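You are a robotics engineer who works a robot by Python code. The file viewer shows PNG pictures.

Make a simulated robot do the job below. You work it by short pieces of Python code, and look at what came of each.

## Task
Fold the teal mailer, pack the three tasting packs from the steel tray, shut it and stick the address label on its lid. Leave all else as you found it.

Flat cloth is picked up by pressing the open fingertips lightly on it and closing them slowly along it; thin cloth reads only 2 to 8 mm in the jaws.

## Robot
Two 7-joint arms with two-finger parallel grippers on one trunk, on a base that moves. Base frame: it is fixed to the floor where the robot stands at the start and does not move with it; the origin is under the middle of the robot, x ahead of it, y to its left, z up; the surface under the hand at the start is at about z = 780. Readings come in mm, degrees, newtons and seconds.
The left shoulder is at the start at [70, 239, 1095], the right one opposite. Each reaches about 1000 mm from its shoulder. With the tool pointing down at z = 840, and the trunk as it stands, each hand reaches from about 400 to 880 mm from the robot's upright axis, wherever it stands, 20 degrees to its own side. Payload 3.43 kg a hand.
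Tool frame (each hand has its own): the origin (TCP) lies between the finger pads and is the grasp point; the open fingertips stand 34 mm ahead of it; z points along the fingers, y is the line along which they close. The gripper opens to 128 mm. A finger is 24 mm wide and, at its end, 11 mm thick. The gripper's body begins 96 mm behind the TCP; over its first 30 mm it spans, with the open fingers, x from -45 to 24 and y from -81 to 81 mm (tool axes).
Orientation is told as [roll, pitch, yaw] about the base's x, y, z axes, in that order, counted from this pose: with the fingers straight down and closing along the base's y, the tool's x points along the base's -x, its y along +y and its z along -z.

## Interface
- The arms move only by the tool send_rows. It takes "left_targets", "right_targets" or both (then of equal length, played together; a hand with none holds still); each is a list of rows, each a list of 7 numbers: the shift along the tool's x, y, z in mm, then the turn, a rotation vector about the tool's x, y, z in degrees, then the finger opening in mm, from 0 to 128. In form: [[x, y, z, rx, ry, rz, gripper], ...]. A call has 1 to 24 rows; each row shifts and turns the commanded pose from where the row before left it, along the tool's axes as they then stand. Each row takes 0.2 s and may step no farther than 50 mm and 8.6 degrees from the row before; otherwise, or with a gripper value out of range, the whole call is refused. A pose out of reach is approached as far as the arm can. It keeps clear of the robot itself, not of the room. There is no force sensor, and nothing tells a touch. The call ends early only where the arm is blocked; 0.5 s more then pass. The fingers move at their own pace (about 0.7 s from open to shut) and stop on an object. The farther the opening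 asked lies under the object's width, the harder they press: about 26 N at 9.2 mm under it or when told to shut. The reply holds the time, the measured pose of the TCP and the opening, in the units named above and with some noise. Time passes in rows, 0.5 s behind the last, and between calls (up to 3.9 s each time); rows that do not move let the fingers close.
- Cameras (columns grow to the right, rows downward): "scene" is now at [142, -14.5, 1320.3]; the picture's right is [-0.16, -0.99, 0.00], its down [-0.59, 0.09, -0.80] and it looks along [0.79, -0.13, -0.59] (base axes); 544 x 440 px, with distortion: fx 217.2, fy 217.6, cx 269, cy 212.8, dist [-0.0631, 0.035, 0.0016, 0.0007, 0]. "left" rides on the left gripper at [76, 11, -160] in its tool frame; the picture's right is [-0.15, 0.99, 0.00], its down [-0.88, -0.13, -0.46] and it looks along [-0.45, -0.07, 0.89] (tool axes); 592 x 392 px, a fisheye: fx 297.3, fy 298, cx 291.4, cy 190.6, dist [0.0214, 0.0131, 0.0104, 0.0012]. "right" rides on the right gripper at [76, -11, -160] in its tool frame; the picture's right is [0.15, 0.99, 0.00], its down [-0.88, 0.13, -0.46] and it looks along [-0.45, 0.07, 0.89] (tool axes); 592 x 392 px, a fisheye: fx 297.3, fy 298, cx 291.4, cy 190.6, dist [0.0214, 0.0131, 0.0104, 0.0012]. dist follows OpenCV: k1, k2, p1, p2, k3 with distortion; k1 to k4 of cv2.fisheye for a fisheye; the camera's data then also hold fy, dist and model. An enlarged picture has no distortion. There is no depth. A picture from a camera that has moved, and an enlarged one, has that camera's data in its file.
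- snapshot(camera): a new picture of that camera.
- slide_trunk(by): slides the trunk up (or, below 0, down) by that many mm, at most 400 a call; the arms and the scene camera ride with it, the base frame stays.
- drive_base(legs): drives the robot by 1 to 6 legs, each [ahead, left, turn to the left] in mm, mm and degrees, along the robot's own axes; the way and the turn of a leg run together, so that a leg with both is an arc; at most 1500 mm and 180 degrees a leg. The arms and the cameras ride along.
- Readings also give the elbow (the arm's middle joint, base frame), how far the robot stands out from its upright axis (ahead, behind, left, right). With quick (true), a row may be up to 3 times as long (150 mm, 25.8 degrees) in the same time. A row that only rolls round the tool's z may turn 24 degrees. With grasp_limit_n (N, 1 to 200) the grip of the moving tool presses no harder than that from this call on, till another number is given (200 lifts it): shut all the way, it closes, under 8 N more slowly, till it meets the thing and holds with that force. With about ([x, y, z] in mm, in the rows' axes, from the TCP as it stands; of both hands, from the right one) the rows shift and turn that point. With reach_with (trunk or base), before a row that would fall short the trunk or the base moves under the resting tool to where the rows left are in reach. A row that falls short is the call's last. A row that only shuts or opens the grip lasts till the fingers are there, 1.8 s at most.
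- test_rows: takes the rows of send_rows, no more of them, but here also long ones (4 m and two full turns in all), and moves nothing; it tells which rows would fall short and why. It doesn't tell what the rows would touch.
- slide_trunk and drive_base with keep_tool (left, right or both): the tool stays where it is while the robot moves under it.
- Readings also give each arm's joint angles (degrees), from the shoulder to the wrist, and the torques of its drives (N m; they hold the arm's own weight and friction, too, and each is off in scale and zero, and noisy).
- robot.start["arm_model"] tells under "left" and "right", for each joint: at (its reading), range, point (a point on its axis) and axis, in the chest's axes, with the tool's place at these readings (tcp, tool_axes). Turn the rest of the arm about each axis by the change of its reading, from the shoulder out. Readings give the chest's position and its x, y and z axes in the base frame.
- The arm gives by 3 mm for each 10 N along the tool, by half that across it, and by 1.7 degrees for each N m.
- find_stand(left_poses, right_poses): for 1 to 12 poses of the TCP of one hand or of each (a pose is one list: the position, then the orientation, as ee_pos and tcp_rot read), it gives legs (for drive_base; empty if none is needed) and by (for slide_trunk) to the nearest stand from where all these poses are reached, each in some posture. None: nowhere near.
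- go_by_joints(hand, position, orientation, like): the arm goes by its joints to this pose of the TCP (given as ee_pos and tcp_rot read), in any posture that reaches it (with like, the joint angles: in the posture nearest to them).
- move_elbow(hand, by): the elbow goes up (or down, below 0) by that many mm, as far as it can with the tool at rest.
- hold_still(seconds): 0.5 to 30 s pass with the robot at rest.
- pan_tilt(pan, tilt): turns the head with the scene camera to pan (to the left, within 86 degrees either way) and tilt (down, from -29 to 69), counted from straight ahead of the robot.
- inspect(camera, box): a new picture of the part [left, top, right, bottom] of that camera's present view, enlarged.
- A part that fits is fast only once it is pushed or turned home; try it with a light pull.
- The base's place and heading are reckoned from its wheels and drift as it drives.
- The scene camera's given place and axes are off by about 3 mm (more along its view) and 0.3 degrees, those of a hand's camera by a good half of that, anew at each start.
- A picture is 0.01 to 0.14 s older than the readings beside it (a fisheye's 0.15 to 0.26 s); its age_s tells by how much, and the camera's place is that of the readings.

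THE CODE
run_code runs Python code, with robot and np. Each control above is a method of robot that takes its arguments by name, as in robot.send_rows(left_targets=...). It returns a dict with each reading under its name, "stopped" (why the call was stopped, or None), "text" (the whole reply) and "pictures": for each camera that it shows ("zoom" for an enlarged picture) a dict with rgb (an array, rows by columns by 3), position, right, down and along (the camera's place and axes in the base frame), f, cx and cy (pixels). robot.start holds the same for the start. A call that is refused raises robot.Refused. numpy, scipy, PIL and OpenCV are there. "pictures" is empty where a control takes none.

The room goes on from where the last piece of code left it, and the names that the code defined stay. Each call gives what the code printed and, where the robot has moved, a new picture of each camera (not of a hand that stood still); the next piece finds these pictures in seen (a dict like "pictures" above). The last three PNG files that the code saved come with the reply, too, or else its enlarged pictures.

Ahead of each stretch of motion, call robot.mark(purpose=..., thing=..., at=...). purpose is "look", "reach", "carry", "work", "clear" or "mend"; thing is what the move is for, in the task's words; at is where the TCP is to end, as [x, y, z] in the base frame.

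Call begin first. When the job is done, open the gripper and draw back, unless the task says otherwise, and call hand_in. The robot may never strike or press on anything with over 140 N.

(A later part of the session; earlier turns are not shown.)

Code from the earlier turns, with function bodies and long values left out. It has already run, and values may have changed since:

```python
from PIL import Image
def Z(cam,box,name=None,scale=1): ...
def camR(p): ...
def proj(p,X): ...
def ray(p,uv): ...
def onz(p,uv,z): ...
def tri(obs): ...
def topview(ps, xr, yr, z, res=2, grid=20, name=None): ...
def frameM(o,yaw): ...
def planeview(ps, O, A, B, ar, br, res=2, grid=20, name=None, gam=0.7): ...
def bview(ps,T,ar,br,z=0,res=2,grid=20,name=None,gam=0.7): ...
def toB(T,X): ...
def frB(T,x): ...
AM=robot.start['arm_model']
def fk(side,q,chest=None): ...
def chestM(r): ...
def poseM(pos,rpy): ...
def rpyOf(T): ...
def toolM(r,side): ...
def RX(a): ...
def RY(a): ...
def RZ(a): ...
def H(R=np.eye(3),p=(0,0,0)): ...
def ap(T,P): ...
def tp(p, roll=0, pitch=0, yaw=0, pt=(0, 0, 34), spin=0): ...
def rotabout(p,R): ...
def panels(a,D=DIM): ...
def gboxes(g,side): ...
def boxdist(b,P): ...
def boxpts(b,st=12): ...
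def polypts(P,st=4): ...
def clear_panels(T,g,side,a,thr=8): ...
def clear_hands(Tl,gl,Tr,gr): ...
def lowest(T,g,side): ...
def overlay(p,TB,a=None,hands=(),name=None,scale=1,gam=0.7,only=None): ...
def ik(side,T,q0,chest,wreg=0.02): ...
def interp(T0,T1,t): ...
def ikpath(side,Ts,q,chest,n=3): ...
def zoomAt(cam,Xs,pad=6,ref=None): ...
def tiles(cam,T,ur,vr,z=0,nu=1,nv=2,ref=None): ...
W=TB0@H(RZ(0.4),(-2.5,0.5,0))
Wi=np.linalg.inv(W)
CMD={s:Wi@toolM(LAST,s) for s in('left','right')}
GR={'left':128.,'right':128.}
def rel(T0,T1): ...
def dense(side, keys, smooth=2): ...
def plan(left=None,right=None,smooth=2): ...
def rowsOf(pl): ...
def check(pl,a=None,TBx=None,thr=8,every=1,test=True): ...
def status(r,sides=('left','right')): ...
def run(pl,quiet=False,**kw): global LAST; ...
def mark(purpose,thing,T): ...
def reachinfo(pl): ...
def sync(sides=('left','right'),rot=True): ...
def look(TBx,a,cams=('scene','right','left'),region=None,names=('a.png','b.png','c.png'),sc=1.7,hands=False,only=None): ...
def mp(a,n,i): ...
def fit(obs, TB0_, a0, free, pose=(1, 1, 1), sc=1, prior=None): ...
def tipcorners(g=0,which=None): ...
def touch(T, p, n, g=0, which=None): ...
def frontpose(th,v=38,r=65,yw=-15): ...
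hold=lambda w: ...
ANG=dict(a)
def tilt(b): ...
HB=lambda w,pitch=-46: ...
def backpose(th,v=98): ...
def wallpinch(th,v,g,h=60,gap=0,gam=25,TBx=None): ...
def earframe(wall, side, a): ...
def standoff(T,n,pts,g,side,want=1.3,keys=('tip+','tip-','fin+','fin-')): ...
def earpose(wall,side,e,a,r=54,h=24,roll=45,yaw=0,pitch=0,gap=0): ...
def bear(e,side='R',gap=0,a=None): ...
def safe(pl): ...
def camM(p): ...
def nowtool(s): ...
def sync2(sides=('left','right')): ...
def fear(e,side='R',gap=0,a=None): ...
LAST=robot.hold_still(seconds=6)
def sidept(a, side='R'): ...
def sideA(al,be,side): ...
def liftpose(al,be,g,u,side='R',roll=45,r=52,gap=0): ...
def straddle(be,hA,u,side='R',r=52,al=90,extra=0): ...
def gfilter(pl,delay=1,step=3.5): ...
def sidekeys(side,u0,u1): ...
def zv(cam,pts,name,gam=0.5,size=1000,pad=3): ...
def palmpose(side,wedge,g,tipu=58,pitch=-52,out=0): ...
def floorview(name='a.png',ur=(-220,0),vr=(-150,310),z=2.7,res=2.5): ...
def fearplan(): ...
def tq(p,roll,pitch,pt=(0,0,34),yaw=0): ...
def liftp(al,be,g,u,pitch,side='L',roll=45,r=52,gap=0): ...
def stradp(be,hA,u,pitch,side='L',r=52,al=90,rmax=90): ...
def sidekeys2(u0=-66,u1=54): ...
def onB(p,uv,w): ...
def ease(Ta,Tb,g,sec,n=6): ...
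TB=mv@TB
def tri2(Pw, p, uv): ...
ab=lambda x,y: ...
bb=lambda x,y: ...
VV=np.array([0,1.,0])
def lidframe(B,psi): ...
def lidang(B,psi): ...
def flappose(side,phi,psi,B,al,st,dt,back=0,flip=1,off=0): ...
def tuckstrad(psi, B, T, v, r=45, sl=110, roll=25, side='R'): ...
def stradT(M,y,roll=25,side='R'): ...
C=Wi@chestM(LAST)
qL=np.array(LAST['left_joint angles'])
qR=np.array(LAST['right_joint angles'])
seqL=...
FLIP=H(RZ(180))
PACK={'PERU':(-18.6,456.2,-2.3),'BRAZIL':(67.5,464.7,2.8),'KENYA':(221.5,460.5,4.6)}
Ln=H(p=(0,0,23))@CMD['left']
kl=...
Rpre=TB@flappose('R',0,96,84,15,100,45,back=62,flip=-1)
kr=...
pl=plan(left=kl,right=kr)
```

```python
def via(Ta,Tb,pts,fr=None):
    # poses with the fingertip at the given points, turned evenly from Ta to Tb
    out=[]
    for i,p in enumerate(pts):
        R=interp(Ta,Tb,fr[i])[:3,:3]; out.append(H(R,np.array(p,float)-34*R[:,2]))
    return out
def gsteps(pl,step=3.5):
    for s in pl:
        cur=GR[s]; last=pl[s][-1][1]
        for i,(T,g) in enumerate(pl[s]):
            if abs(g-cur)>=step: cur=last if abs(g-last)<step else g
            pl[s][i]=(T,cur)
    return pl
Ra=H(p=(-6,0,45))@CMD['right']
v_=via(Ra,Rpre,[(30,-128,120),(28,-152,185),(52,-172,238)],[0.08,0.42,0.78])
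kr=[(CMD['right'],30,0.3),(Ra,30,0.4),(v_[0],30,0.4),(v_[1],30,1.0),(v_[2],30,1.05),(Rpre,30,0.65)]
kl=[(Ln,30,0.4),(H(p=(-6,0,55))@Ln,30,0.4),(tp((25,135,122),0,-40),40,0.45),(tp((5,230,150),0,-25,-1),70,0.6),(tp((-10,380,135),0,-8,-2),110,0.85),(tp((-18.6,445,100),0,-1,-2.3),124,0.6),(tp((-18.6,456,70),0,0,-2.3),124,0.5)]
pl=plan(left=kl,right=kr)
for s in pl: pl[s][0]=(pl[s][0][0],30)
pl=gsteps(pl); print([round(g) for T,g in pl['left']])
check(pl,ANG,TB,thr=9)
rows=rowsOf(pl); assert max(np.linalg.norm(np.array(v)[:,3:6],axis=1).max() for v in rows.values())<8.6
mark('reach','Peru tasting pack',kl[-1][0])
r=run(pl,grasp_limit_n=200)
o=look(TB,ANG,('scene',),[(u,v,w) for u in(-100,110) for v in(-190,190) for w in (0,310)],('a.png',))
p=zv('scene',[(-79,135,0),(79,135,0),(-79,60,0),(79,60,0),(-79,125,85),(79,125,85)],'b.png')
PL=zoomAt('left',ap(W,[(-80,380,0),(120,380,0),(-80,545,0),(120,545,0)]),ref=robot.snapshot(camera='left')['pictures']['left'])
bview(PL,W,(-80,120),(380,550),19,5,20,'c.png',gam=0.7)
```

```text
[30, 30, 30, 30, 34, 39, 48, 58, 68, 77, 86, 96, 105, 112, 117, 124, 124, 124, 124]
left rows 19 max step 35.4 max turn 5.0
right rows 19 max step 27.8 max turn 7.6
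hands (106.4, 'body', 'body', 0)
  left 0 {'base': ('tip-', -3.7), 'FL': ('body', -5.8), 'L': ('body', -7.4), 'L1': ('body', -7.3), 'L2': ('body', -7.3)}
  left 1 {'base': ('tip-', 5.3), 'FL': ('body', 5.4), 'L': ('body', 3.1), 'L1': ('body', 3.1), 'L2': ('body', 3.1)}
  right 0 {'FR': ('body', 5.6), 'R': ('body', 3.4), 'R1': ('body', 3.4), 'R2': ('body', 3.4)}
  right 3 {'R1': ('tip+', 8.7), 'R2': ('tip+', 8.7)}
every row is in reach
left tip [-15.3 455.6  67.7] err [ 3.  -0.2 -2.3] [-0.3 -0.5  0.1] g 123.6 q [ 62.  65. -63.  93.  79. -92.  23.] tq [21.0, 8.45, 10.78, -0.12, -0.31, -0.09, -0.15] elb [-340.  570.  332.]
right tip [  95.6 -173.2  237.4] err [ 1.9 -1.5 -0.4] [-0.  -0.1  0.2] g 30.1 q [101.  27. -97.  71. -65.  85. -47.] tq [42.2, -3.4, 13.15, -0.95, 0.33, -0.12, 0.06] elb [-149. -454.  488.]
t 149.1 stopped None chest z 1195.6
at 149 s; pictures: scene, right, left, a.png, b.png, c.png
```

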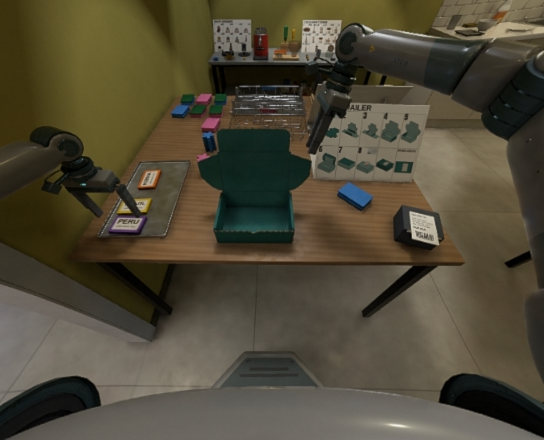

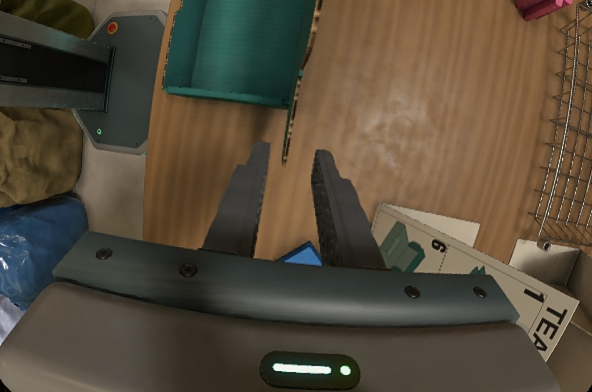

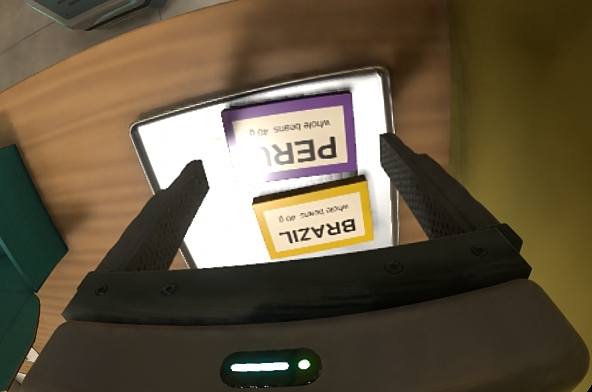

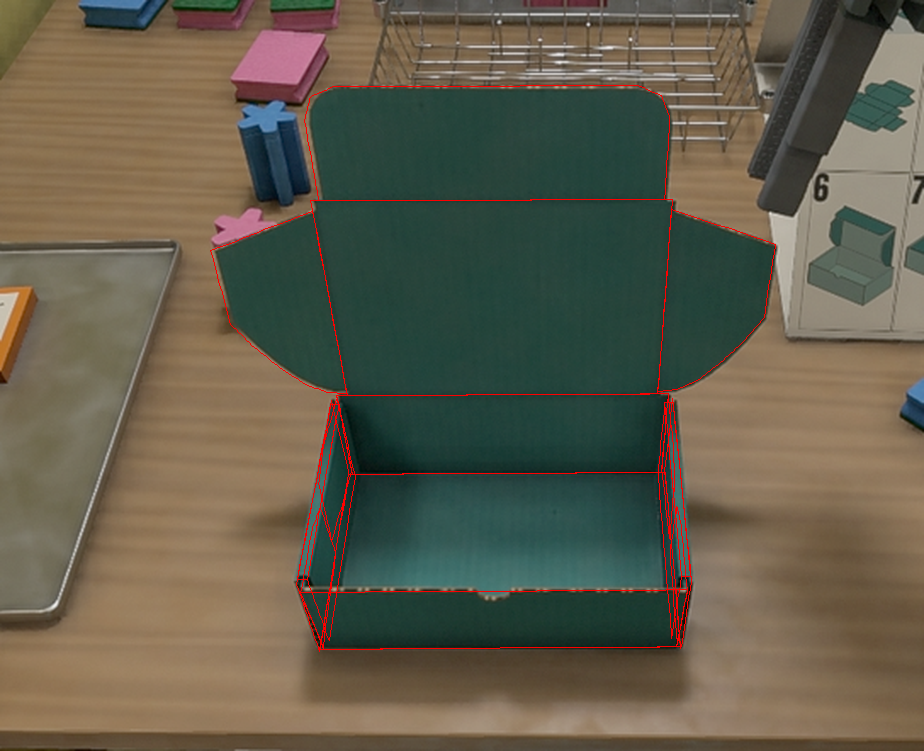

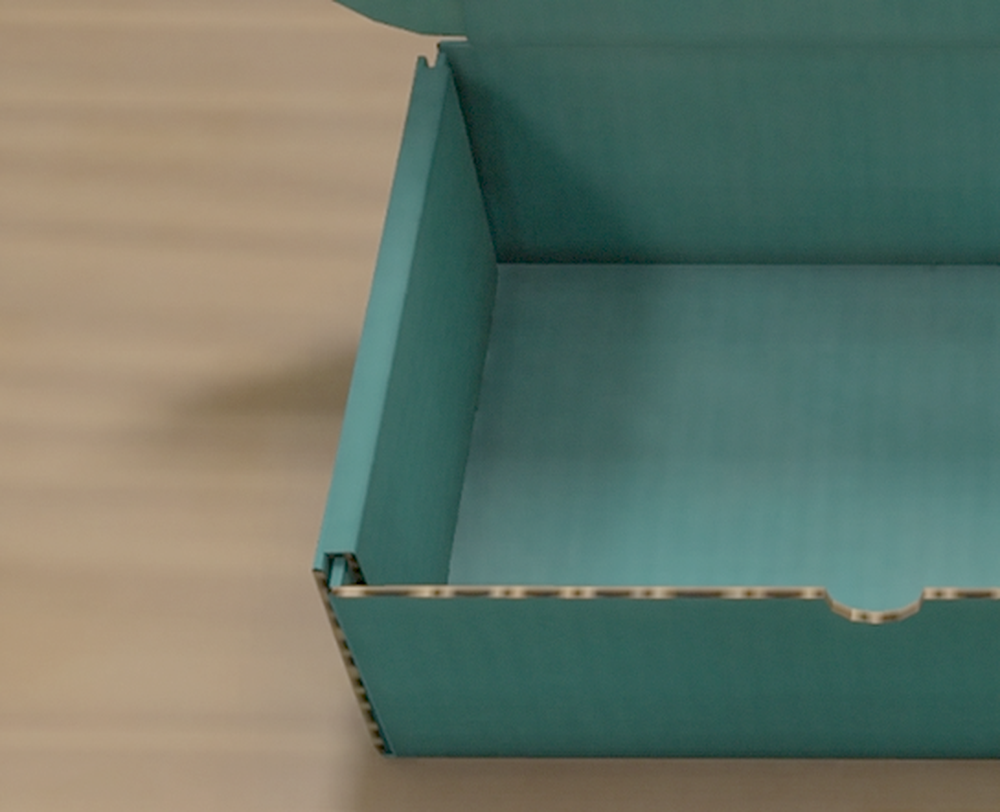

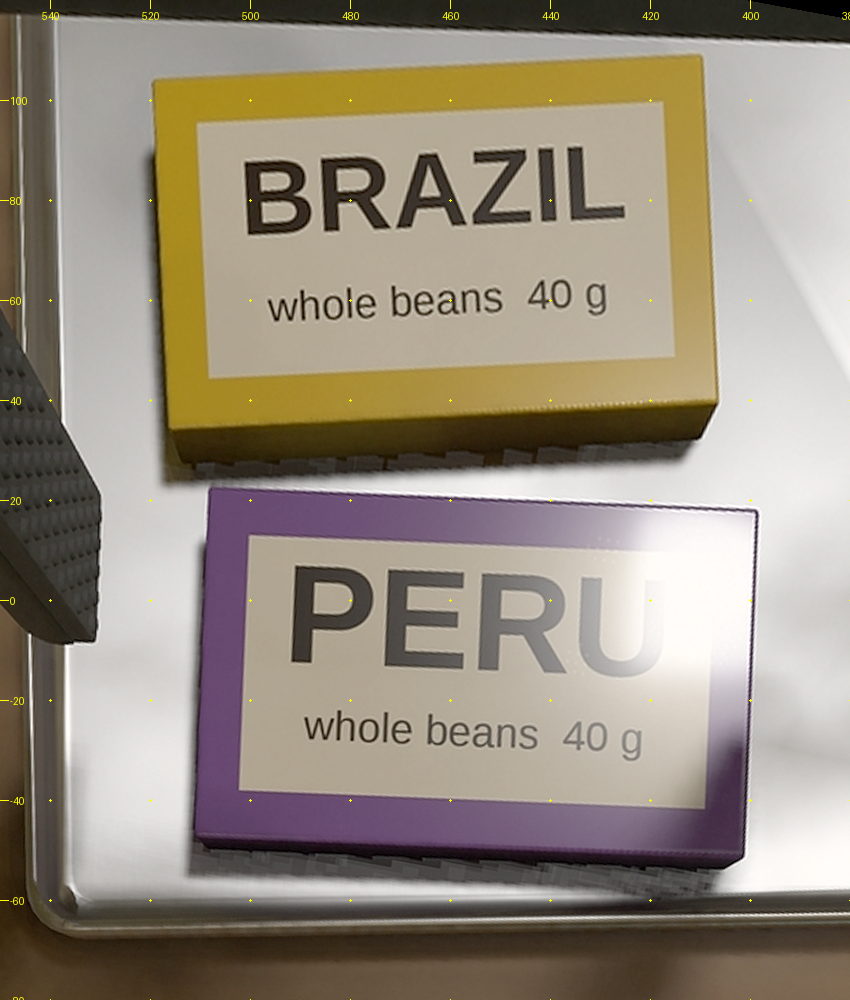

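```python
print((nowtool('left')[:3,3]-CMD['left'][:3,3]).round(1),(nowtool('right')[:3,3]-CMD['right'][:3,3]).round(1))
sync2()
PACK.update(PERU=(-14.8,454.6,-2.4),BRAZIL=(71.5,462.8,2.8))
u,v,y=PACK['PERU']; G=tp((u,v,7),0,0,y)
mark('reach','Peru tasting pack',G)
pl=plan(left=[(tp((u,v,28),0,0,y),124,0.4),(G,124,0.4)]); pl['left']+=[(G,124),(G,90)]
r=run(pl,grasp_limit_n=14)
p=zv('scene',[(-79,-135,0),(79,-135,0),(-79,-60,0),(79,-60,0),(-79,-125,85),(79,-125,85)],'a.png')
p=zv('right',[(-79,-135,0),(79,-135,0),(-79,-90,0),(79,-90,0),(-79,-125,85),(79,-125,85)],'b.png')
```

```text
[ 3.7 -1.9 -3.3] [ 1.1 -1.9 -1.1]
left tip [-15.4 456.3   7.6] err [-0.7  1.9  0.6] [-0.3 -0.2  0.1] g 108.4 q [ 57.  63. -64.  90.  76. -86.  22.] tq [20.96, 9.88, 11.3, -0.49, -0.25, -0.04, -0.16] elb [-337.  566.  313.]
right tip [  95.3 -173.3  236.7] err [ 0.5  0.3 -0.1] [-0.  -0.1  0.2] g 30.1 q [101.  27. -97.  71. -65.  85. -47.] tq [40.75, -3.43, 12.86, -0.5, 0.27, -0.24, 0.07] elb [-153. -451.  488.]
t 151.6 stopped None chest z 1195.6
at 152 s; pictures: scene, left, a.png, b.png
```

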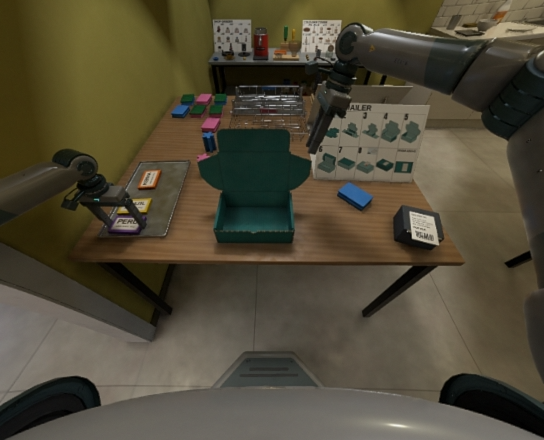

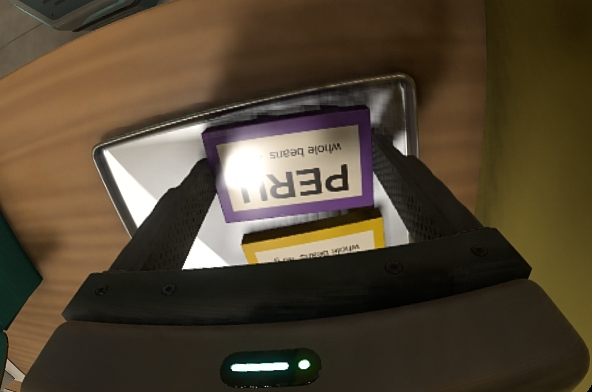

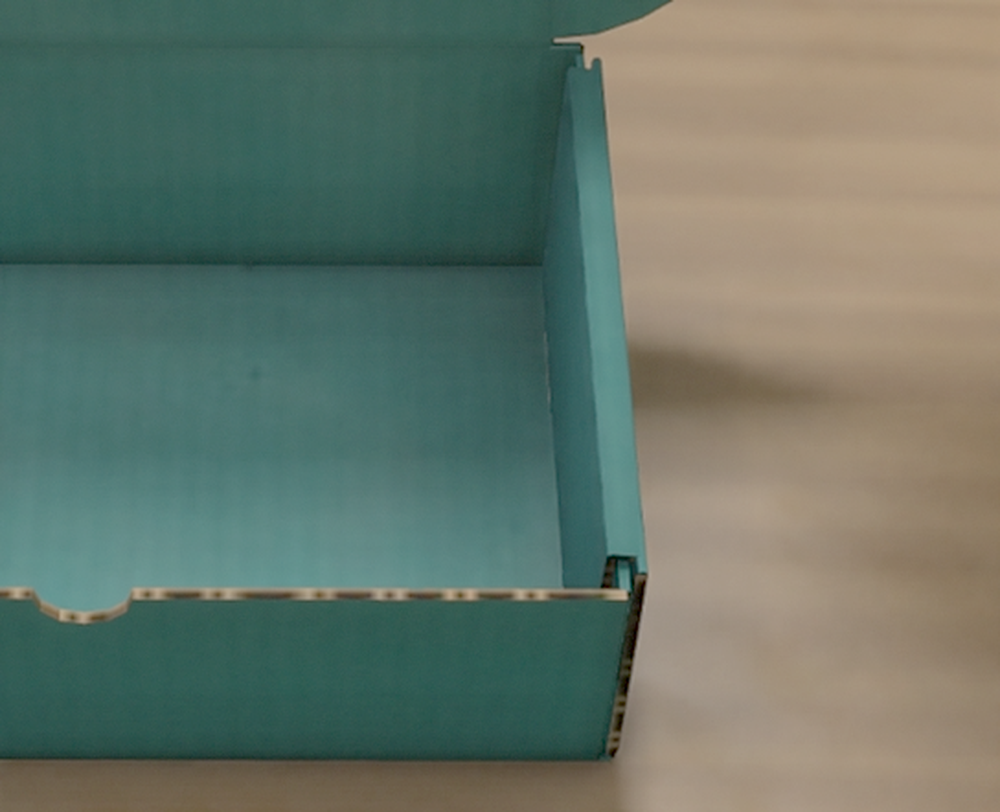

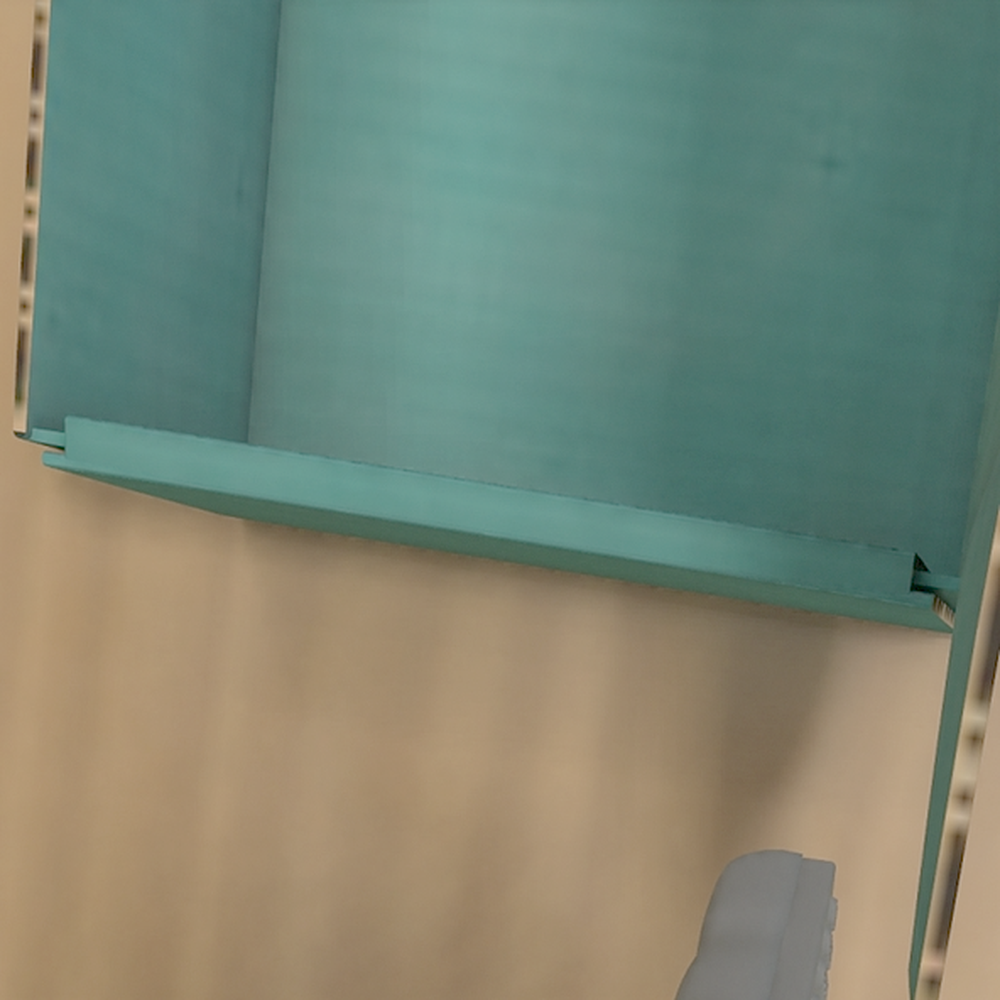

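```python
def carry(Ta,Tb,g,hi=118,sec=2.2):
    a=ap(Ta,(0,0,34)); b=ap(Tb,(0,0,34)); m=lambda f,w: (a[0]+(b[0]-a[0])*f,a[1]+(b[1]-a[1])*f,w)
    P=via(Ta,Tb,[m(0.01,a[2]+30),m(0.12,hi-35),m(0.35,hi),m(0.8,hi),m(0.96,hi-20),m(1,b[2]+45),m(1,b[2]+12)],[0,0.12,0.38,0.82,0.97,1,1])
    dts=np.array([.3,.36,.5,.9,.4,.36,.3])*sec/2.2
    return [(T,g,dt) for T,dt in zip(P,dts)]+[(Tb,g,0.3)]
D1=TB@tp((5,0,6.4),0,0,0)
pl=plan(left=carry(G,D1,90)); check(pl,ANG,TB,thr=20)
mark('carry','Peru tasting pack',D1)
r=run(pl)
print((nowtool('left')[:3,3]-CMD['left'][:3,3]).round(1))
p=zv('left',[(-79,125,0),(10,125,0),(-79,90,0),(10,90,0),(-20,116,30)],'a.png')
p=zv('left',[(-79,-125,0),(10,-125,0),(-79,-90,0),(10,-90,0),(-20,-116,30)],'b.png')
p=zv('scene',[(15,-125,0),(70,-125,0),(15,-100,0),(70,-100,0)],'c.png')
```

```text
left rows 18 max step 43.0 max turn 0.2
hands (103.6, 'body', 'tip-', 14)
  left 16 {'base': ('tip+', 12.7)}
  left 17 {'base': ('tip+', 5.1)}
every row is in reach
left tip [-7.9  3.3 10.1] err [-2.7  1.1  3.7] [-0.1 -0.5 -0.2] g 108.4 q [ 70.  21. -81.  95.  70. -93.  72.] tq [27.89, -0.06, 11.85, 2.48, -0.32, -0.11, -0.18] elb [-143.  319.  277.]
right tip [  95.6 -175.7  237. ] err [ 0.9 -2.1  0.2] [-0.  -0.1  0.2] g 30.1 q [101.  27. -97.  71. -65.  85. -47.] tq [41.65, -3.52, 13.45, -0.76, 0.34, -0.18, 0.2] elb [-152. -451.  487.]
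t 156.4 stopped None chest z 1193.6
[-3.  -0.2  3.3]
at 156 s; pictures: scene, left, a.png, b.png, c.png
```

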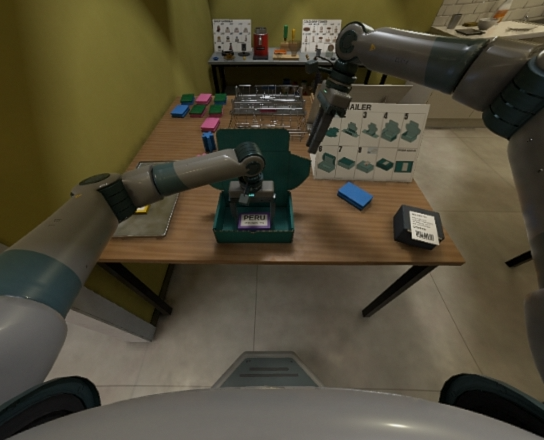

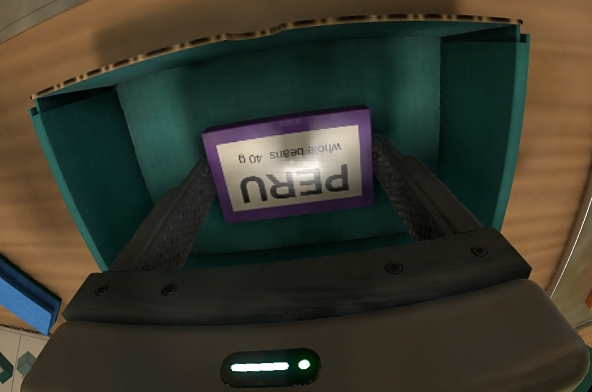

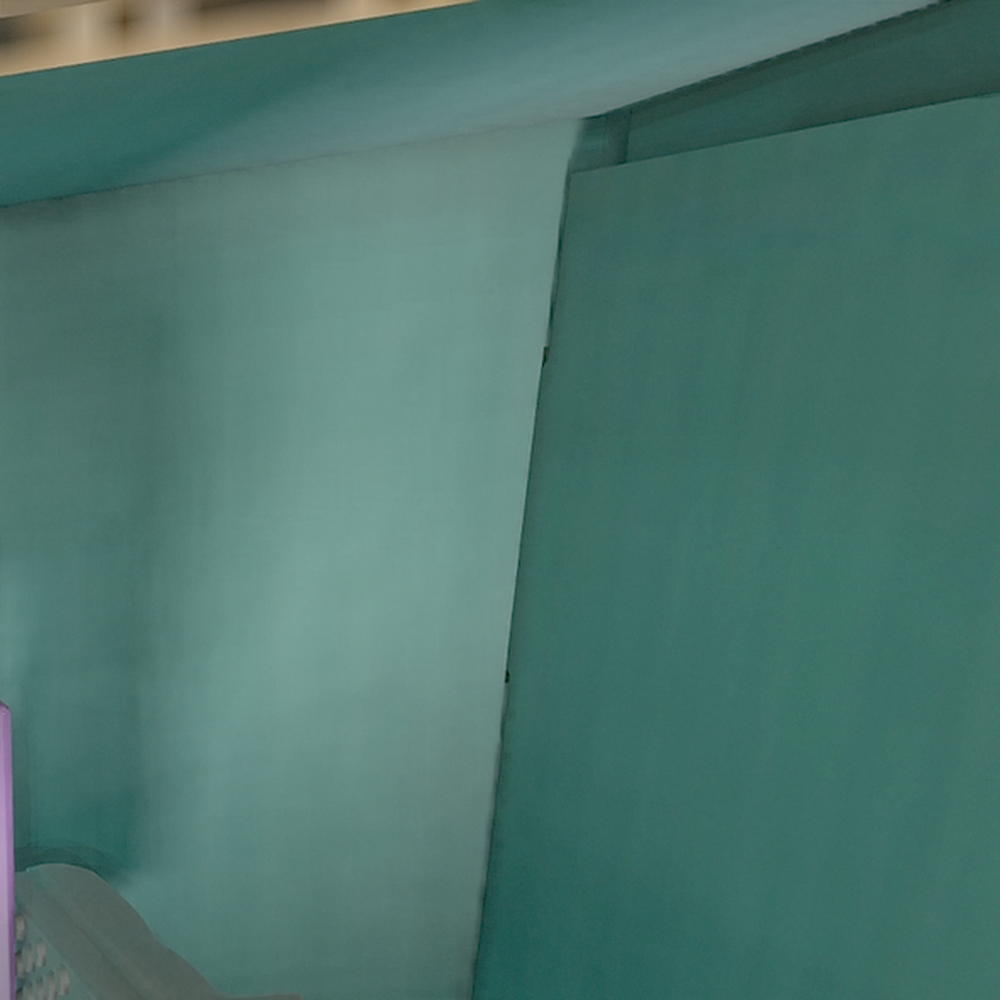

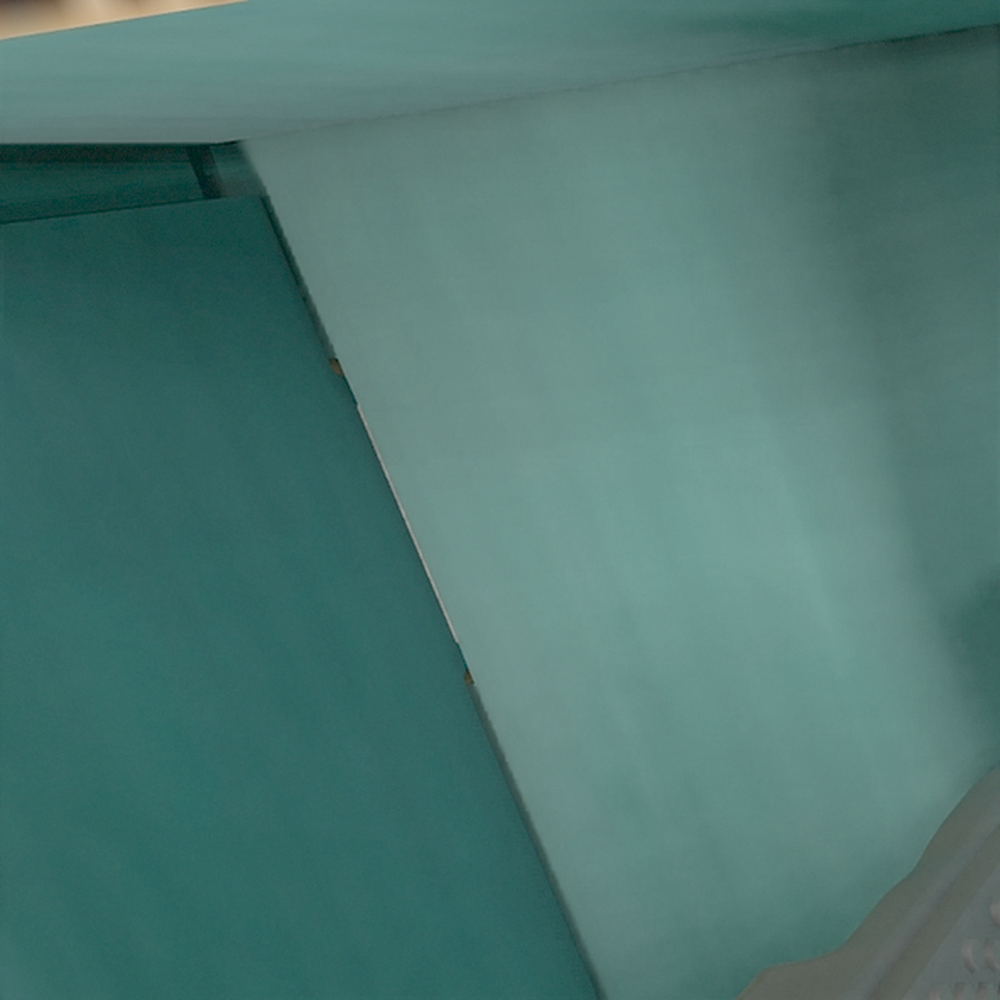

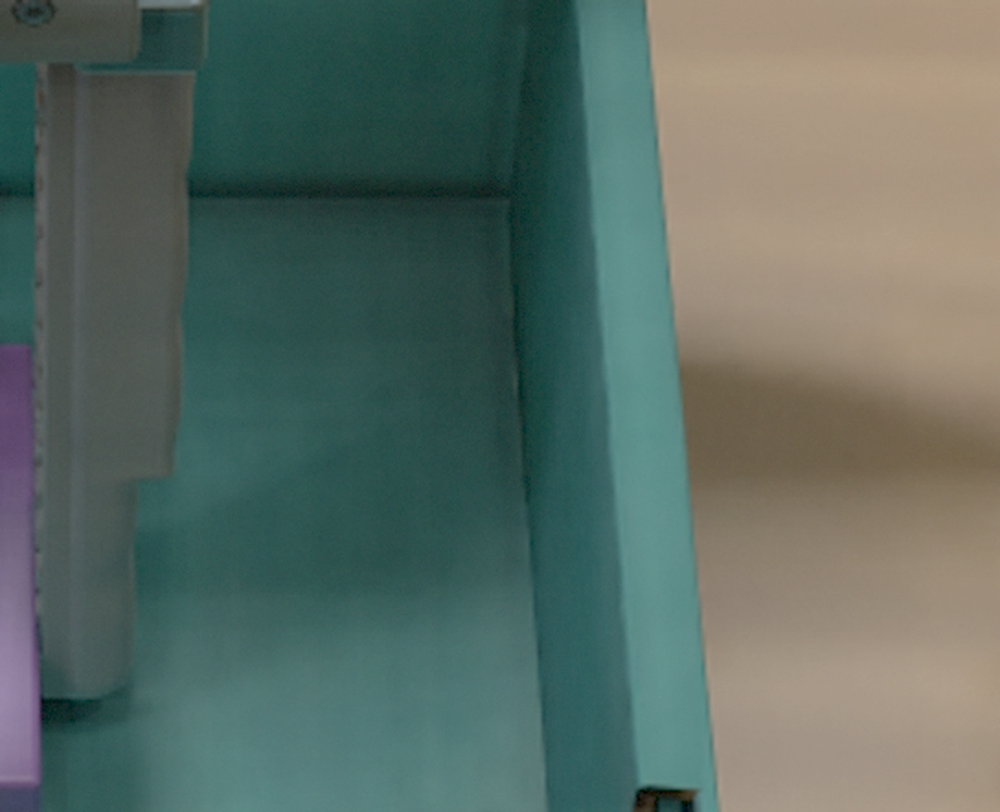

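```python
ref=robot.snapshot(camera='left')['pictures']['left']
ims=[]
for t in (1,-1):
    p=zoomAt('left',ap(W@TB,[(-80,t*116,2),(-20,t*116,2),(-50,t*105,2),(-50,t*116,25)]),pad=3,ref=ref)
    ims.append(np.array(bview(p,W@TB,(-82,-15),(t*116-12,t*116+12),2.7,14,0,None,gam=0.5)))
Image.fromarray(np.concatenate(ims,1)).save('a.png')
ims=[]
for t in (1,-1):
    p=zoomAt('left',ap(W@TB,[(-90,t*105,82),(-50,t*105,82),(-90,t*135,82),(-50,t*135,82)]),pad=3,ref=ref)
    ims.append(np.array(bview(p,W@TB,(-92,-45),(t*120-15,t*120+15),82,16,5,None,gam=0.5)))
Image.fromarray(np.concatenate(ims,1)).save('b.png')
print(ap(np.linalg.inv(W@TB),ref['position']))
```

```text
[-76.27235144  12.41712473 203.3       ]
at 156 s; pictures: a.png, b.png
```

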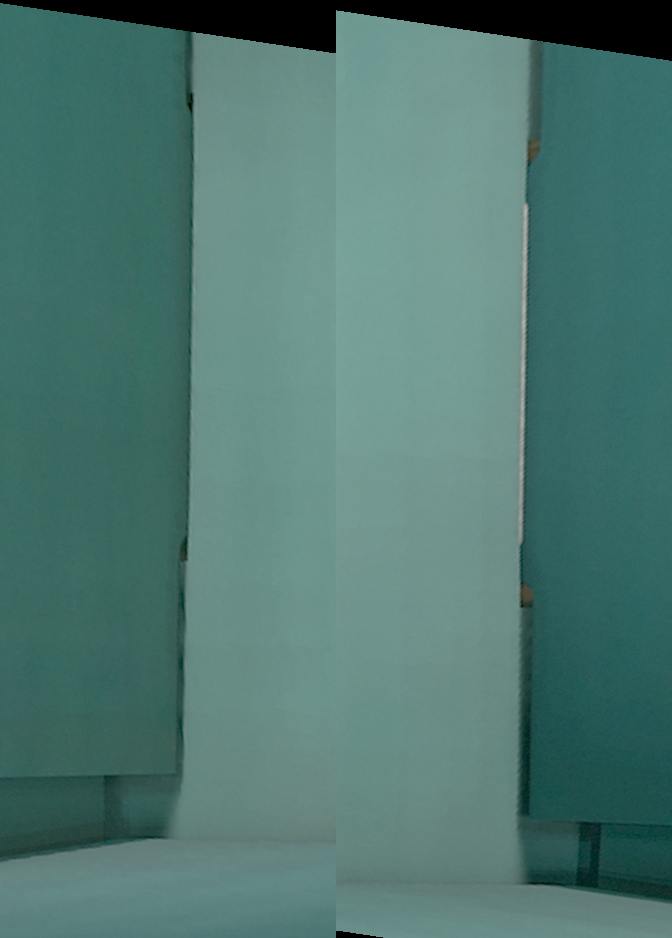

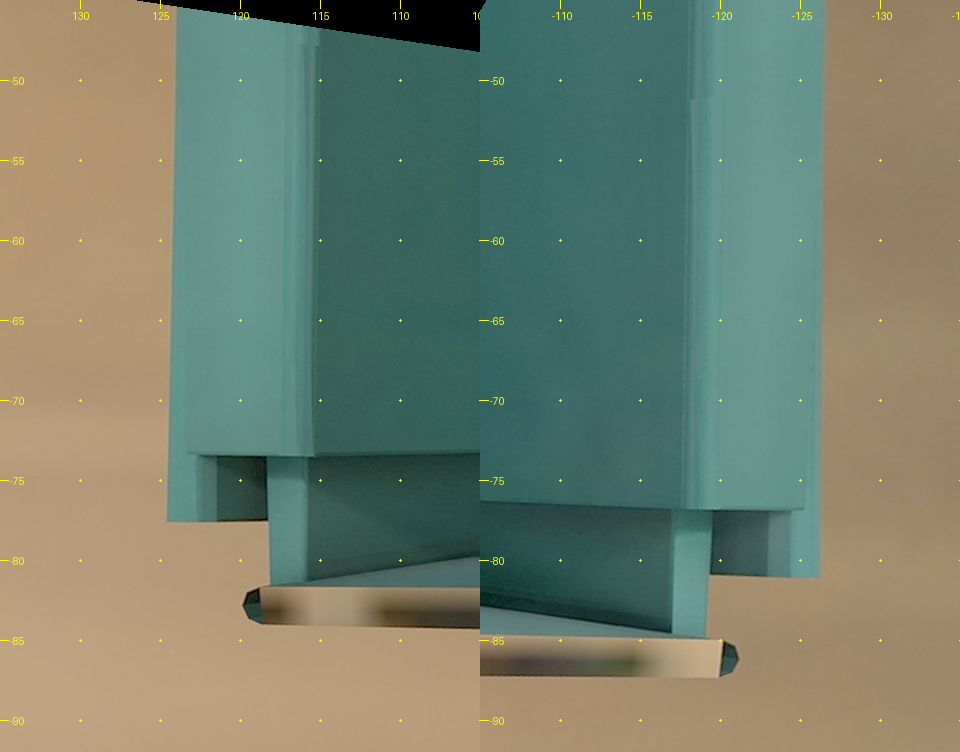

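```python
TB=TB@H(RZ(-0.8),(1.7,-0.8,0)) if False else TB
u,v,y=72.8,462.8,2.8; G2=tp((u,v,6.5),0,0,y)
Dl=H(p=(0,0,-2.5))@CMD['left']
def fetch(Ta,Tb,g0,g1,hi=112,sec=2.1):
    ks=carry(Ta,Tb,g0,hi,sec); return [(T,g0 if i<2 else g1,dt) for i,(T,g,dt) in enumerate(ks)]
kl=[(Dl,90,0.2),(Dl,124,0.2),(Dl,124,0.2)]+fetch(Dl,G2,124,124)
PR=TB@tp((0,-117.5,83),-8,0,0,spin=-90)
print(PR.round(2),CMD['right'].round(2))
v_=via(CMD['right'],PR,[(50,-165,225),(-4,-128,150),(-10.5,-115.2,103)],[0.2,0.8,1])
kr=[(None,30,1.2),(v_[0],0,0.5),(v_[1],0,0.6),(v_[2],0,0.4),(PR,0,0.4),(H(p=(0,0,-14))@PR,0,0.6),(None,0,0.2)]
pl=plan(left=kl,right=kr)
pl['right']=[(T,30 if g>28 else 0) for T,g in pl['right']]
pl['left']=[(T,90 if g<100 else 124) for T,g in pl['left']]
print([g for T,g in pl['left']])
check(pl,ANG,TB,thr=9)
```

```text
[[  -0.      1.      0.    -10.5 ]
 [   0.99    0.     -0.14 -110.47]
 [  -0.14   -0.     -0.99  116.67]
 [   0.      0.      0.      1.  ]] [[ 3.0000e-02  9.9000e-01 -1.0000e-01  9.8170e+01]
 [ 9.7000e-01 -0.0000e+00  2.6000e-01 -1.8240e+02]
 [ 2.6000e-01 -1.0000e-01 -9.6000e-01  2.6947e+02]
 [ 0.0000e+00  0.0000e+00  0.0000e+00  1.0000e+00]]
[90, 124, 124, 124, 124, 124, 124, 124, 124, 124, 124, 124, 124, 124, 124, 124, 124, 124, 124, 124]
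left rows 20 max step 47.4 max turn 0.3
right rows 20 max step 33.6 max turn 4.6
hands (116.0, 'body', 'tip-', 2)
  left 0 {'base': ('tip+', 3.1)}
  left 1 {'base': ('tip+', 2.6)}
  left 2 {'base': ('tip+', 5.3)}
  left 5 {'BL': ('tip+', 4.5), 'L': ('tip+', 4.0), 'L1': ('tip+', -1.9), 'L2': ('tip+', -1.9)}
  right 15 {'R': ('tip+', 3.4), 'R1': ('tip+', 2.6), 'R2': ('tip+', 2.6)}
  right 16 {'FR': ('tip-', 8.6), 'BR': ('tip+', 8.0), 'R': ('tip+', -1.8), 'R1': ('tip+', -2.6), 'R2': ('tip+', -2.6)}
  right 17 {'FR': ('tip-', 4.5), 'BR': ('tip+', 3.8), 'R': ('tip+', -5.1), 'R1': ('tip+', -5.1), 'R2': ('tip+', -5.1)}
  right 18 {'FR': ('tip-', 1.0), 'BR': ('tip+', 0.3), 'R': ('tip-', -5.0), 'R1': ('tip+', -5.1), 'R2': ('tip+', -5.1)}
  right 19 {'FR': ('tip-', 0.7), 'BR': ('tip+', 0.1), 'R': ('tip-', -5.0), 'R1': ('tip+', -5.1), 'R2': ('tip+', -5.1)}
every row is in reach
at 156 s; pictures: scene
```

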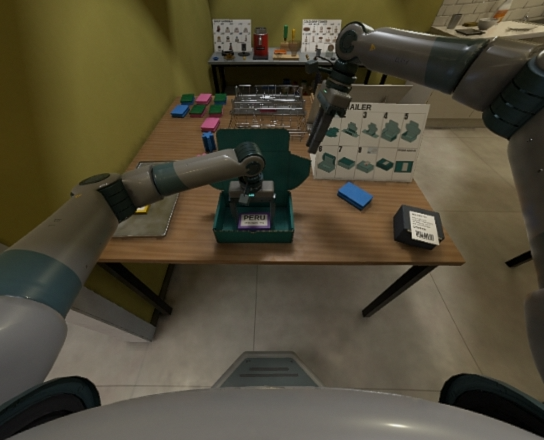

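```python
def fetch(Ta,Tb,g0,g1,hi=118,sec=2.2):
    a=ap(Ta,(0,0,34)); b=ap(Tb,(0,0,34)); m=lambda f,w: (a[0]+(b[0]-a[0])*f,a[1]+(b[1]-a[1])*f,w)
    P=via(Ta,Tb,[m(0,a[2]+30),m(0.005,max(a[2]+45,72)),m(0.04,hi-12),m(0.2,hi+6),m(0.65,hi),m(0.9,b[2]+70),m(0.995,b[2]+32),m(1,b[2]+10)],[0,0,0.03,0.18,0.65,0.92,1,1])
    dts=np.array([.3,.25,.25,.4,.95,.55,.35,.25])*sec/2.2
    return [(T,g0 if i<3 else g1,dt) for i,(T,dt) in enumerate(zip(P,dts))]+[(Tb,g1,0.25)]
kl=[(Dl,90,0.2),(Dl,124,0.2),(Dl,124,0.1)]+fetch(Dl,G2,124,124)
pl=plan(left=kl,right=kr)
pl['right']=[(T,30 if g>28 else 0) for T,g in pl['right']]
pl['left']=[(T,90 if g<100 else 124) for T,g in pl['left']]
check({'left':pl['left']},ANG,TB,thr=12,test=False); print(min(clear_hands(*pl['left'][i],*pl['right'][i]) for i in range(len(pl['left'])))); assert safe(pl)
mark('reach','Brazil tasting pack (and press the right wall tabs home)',G2)
r=run(pl,grasp_limit_n=200)
print((nowtool('left')[:3,3]-CMD['left'][:3,3]).round(1),(nowtool('right')[:3,3]-CMD['right'][:3,3]).round(1))
p=zv('right',[(-70,-105,0),(70,-105,0),(-70,-120,0),(70,-120,0),(0,-116,50)],'a.png')
p=zv('scene',[(-79,-135,0),(79,-135,0),(-79,-60,0),(79,-60,0),(-79,-125,85),(79,-125,85)],'b.png')
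```

```text
left rows 21 max step 43.5 max turn 0.3
hands (103.3, 'body', 'tip-', 4)
  left 0 {'base': ('tip+', 3.1)}
  left 1 {'base': ('tip+', 2.6)}
  left 2 {'base': ('tip+', 11.1)}
(101.4, 'wrist', 'cam')
every row is in reach
left tip [ 71.8 462.6   8.1] err [-1.2 -0.1  1.6] [-0.3 -0.3 -0.2] g 124.4 q [ 69.  52. -74.  68.  78. -84.  17.] tq [25.69, 6.0, 10.76, 0.07, -0.35, -0.24, -0.01] elb [-263.  515.  322.]
right tip [  -9.3 -114.8   80.4] err [ 1.1  0.6 11.3] [-0.4 -0.1  0. ] g 0.0 q [  98.   16. -113.   95.  -86.   77.  -14.] tq [19.66, -2.56, 1.64, -0.37, -0.58, -0.9, 0.06] elb [-123. -374.  468.]
t 162.1 stopped None chest z 1196.9
[0.3 0.2 1.4] [-0.9  1.8 11.8]
at 162 s; pictures: scene, right, left, a.png, b.png
```

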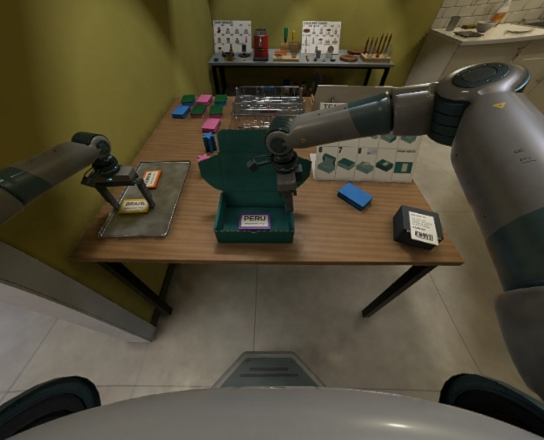

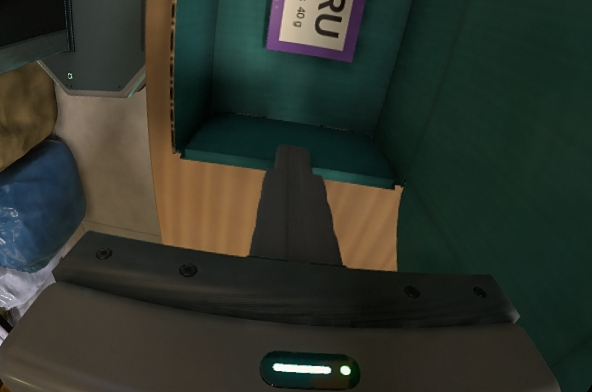

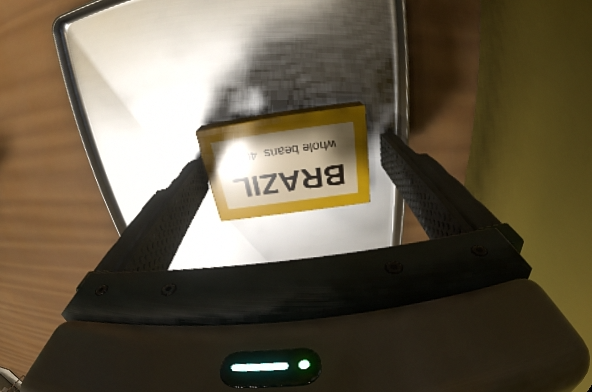

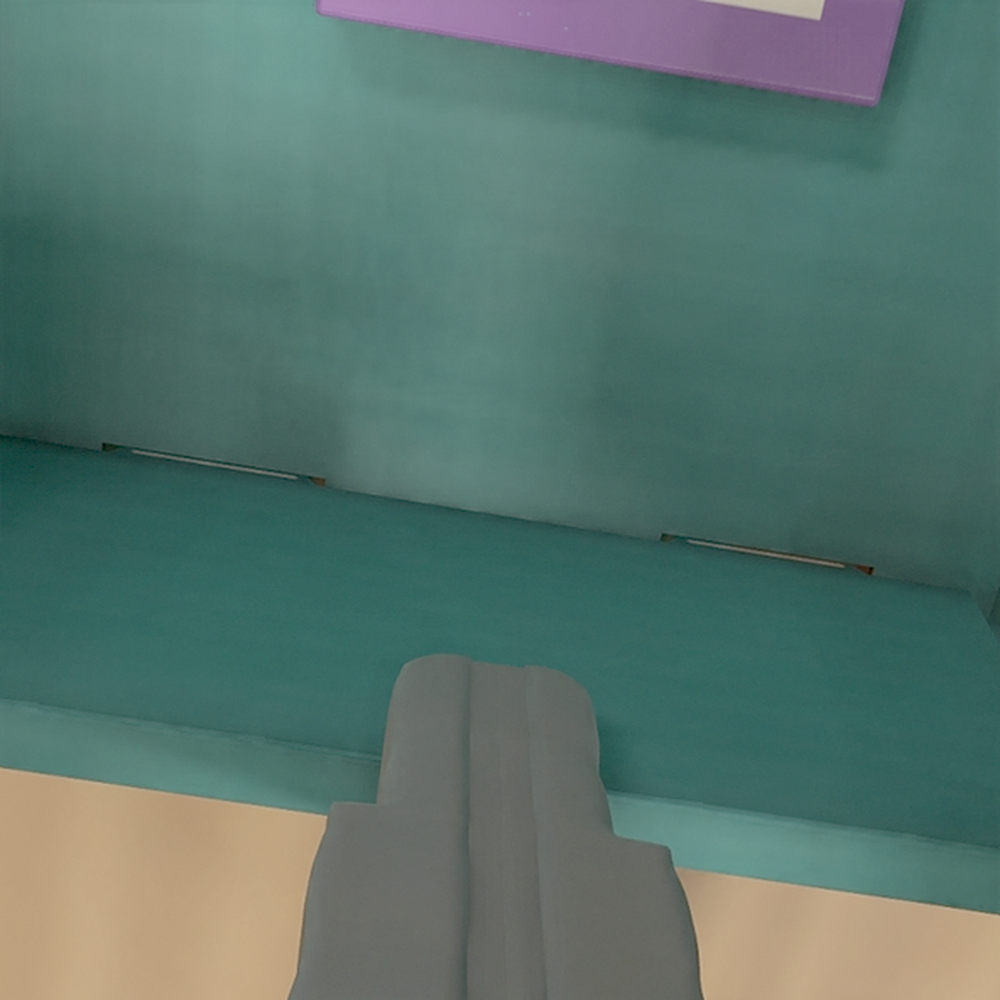

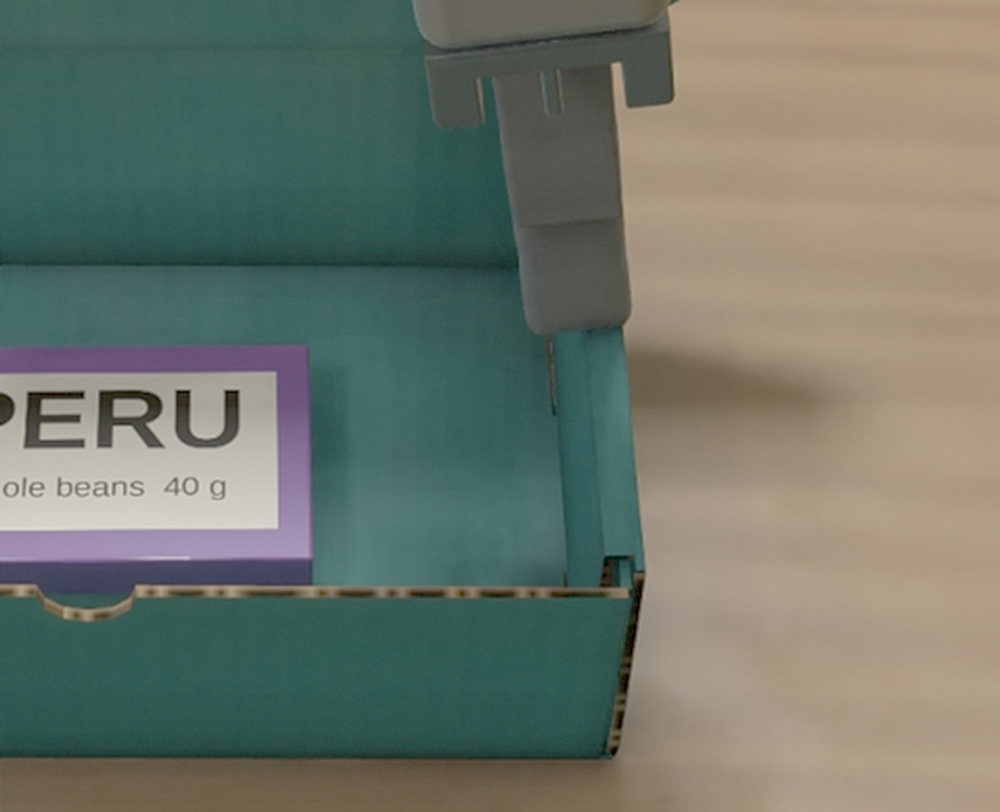

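```python
pl={'left':[(H(p=(0,0,-0.5))@G2,124),(H(p=(0,0,-0.5))@G2,90),(H(p=(0,0,-0.5))@G2,90),(H(p=(0,0,-0.5))@G2,90)],'right':plan(right=[(PR,0,0.3),(H(p=(0,-3,30))@PR,0,0.5)])['right']}
r=run(pl,grasp_limit_n=14)
p=zv('right',[(-70,-105,0),(70,-105,0),(-70,-120,0),(70,-120,0),(0,-116,50)],'a.png')
p=zv('scene',[(-79,-135,0),(79,-135,0),(-79,-60,0),(79,-60,0),(-79,-125,85),(79,-125,85)],'b.png')
p=zv('right',[(-70,105,0),(70,105,0),(-70,120,0),(70,120,0),(0,116,50)],'c.png')
```

```text
left tip [ 71.2 464.2   8.9] err [-1.7  1.6  2.9] [-0.2 -0.2 -0. ] g 108.2 q [ 68.  53. -74.  69.  78. -84.  18.] tq [24.59, 6.71, 11.35, 0.44, -0.13, 0.01, -0.05] elb [-264.  520.  319.]
right tip [  -9.8 -117.6  109.9] err [ 0.7  0.8 -3.2] [-0.3 -0.   0.1] g 0.0 q [ 101.   17. -111.   96.  -83.   79.  -14.] tq [37.27, -2.46, 13.17, -0.47, -0.1, -0.01, 0.1] elb [-128. -379.  485.]
t 164.2 stopped None chest z 1196.7
Traceback (most recent call last):
  File "code103", line 6, in <module>
    p=zv('right',[(-70,105,0),(70,105,0),(-70,120,0),(70,120,0),(0,116,50)],'c.png')
  File "code58", line 4, in zv
    p=zoomAt(cam,ap(W@TB,pts),pad=pad,ref=ref); im=Image.fromarray((255*(p['rgb']/255.)**gam).astype(np.uint8))
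                                                                         ~^^^^^^^
TypeError: 'NoneType' object is not subscriptable
at 164 s; pictures: scene, right, left, a.png, b.png
```

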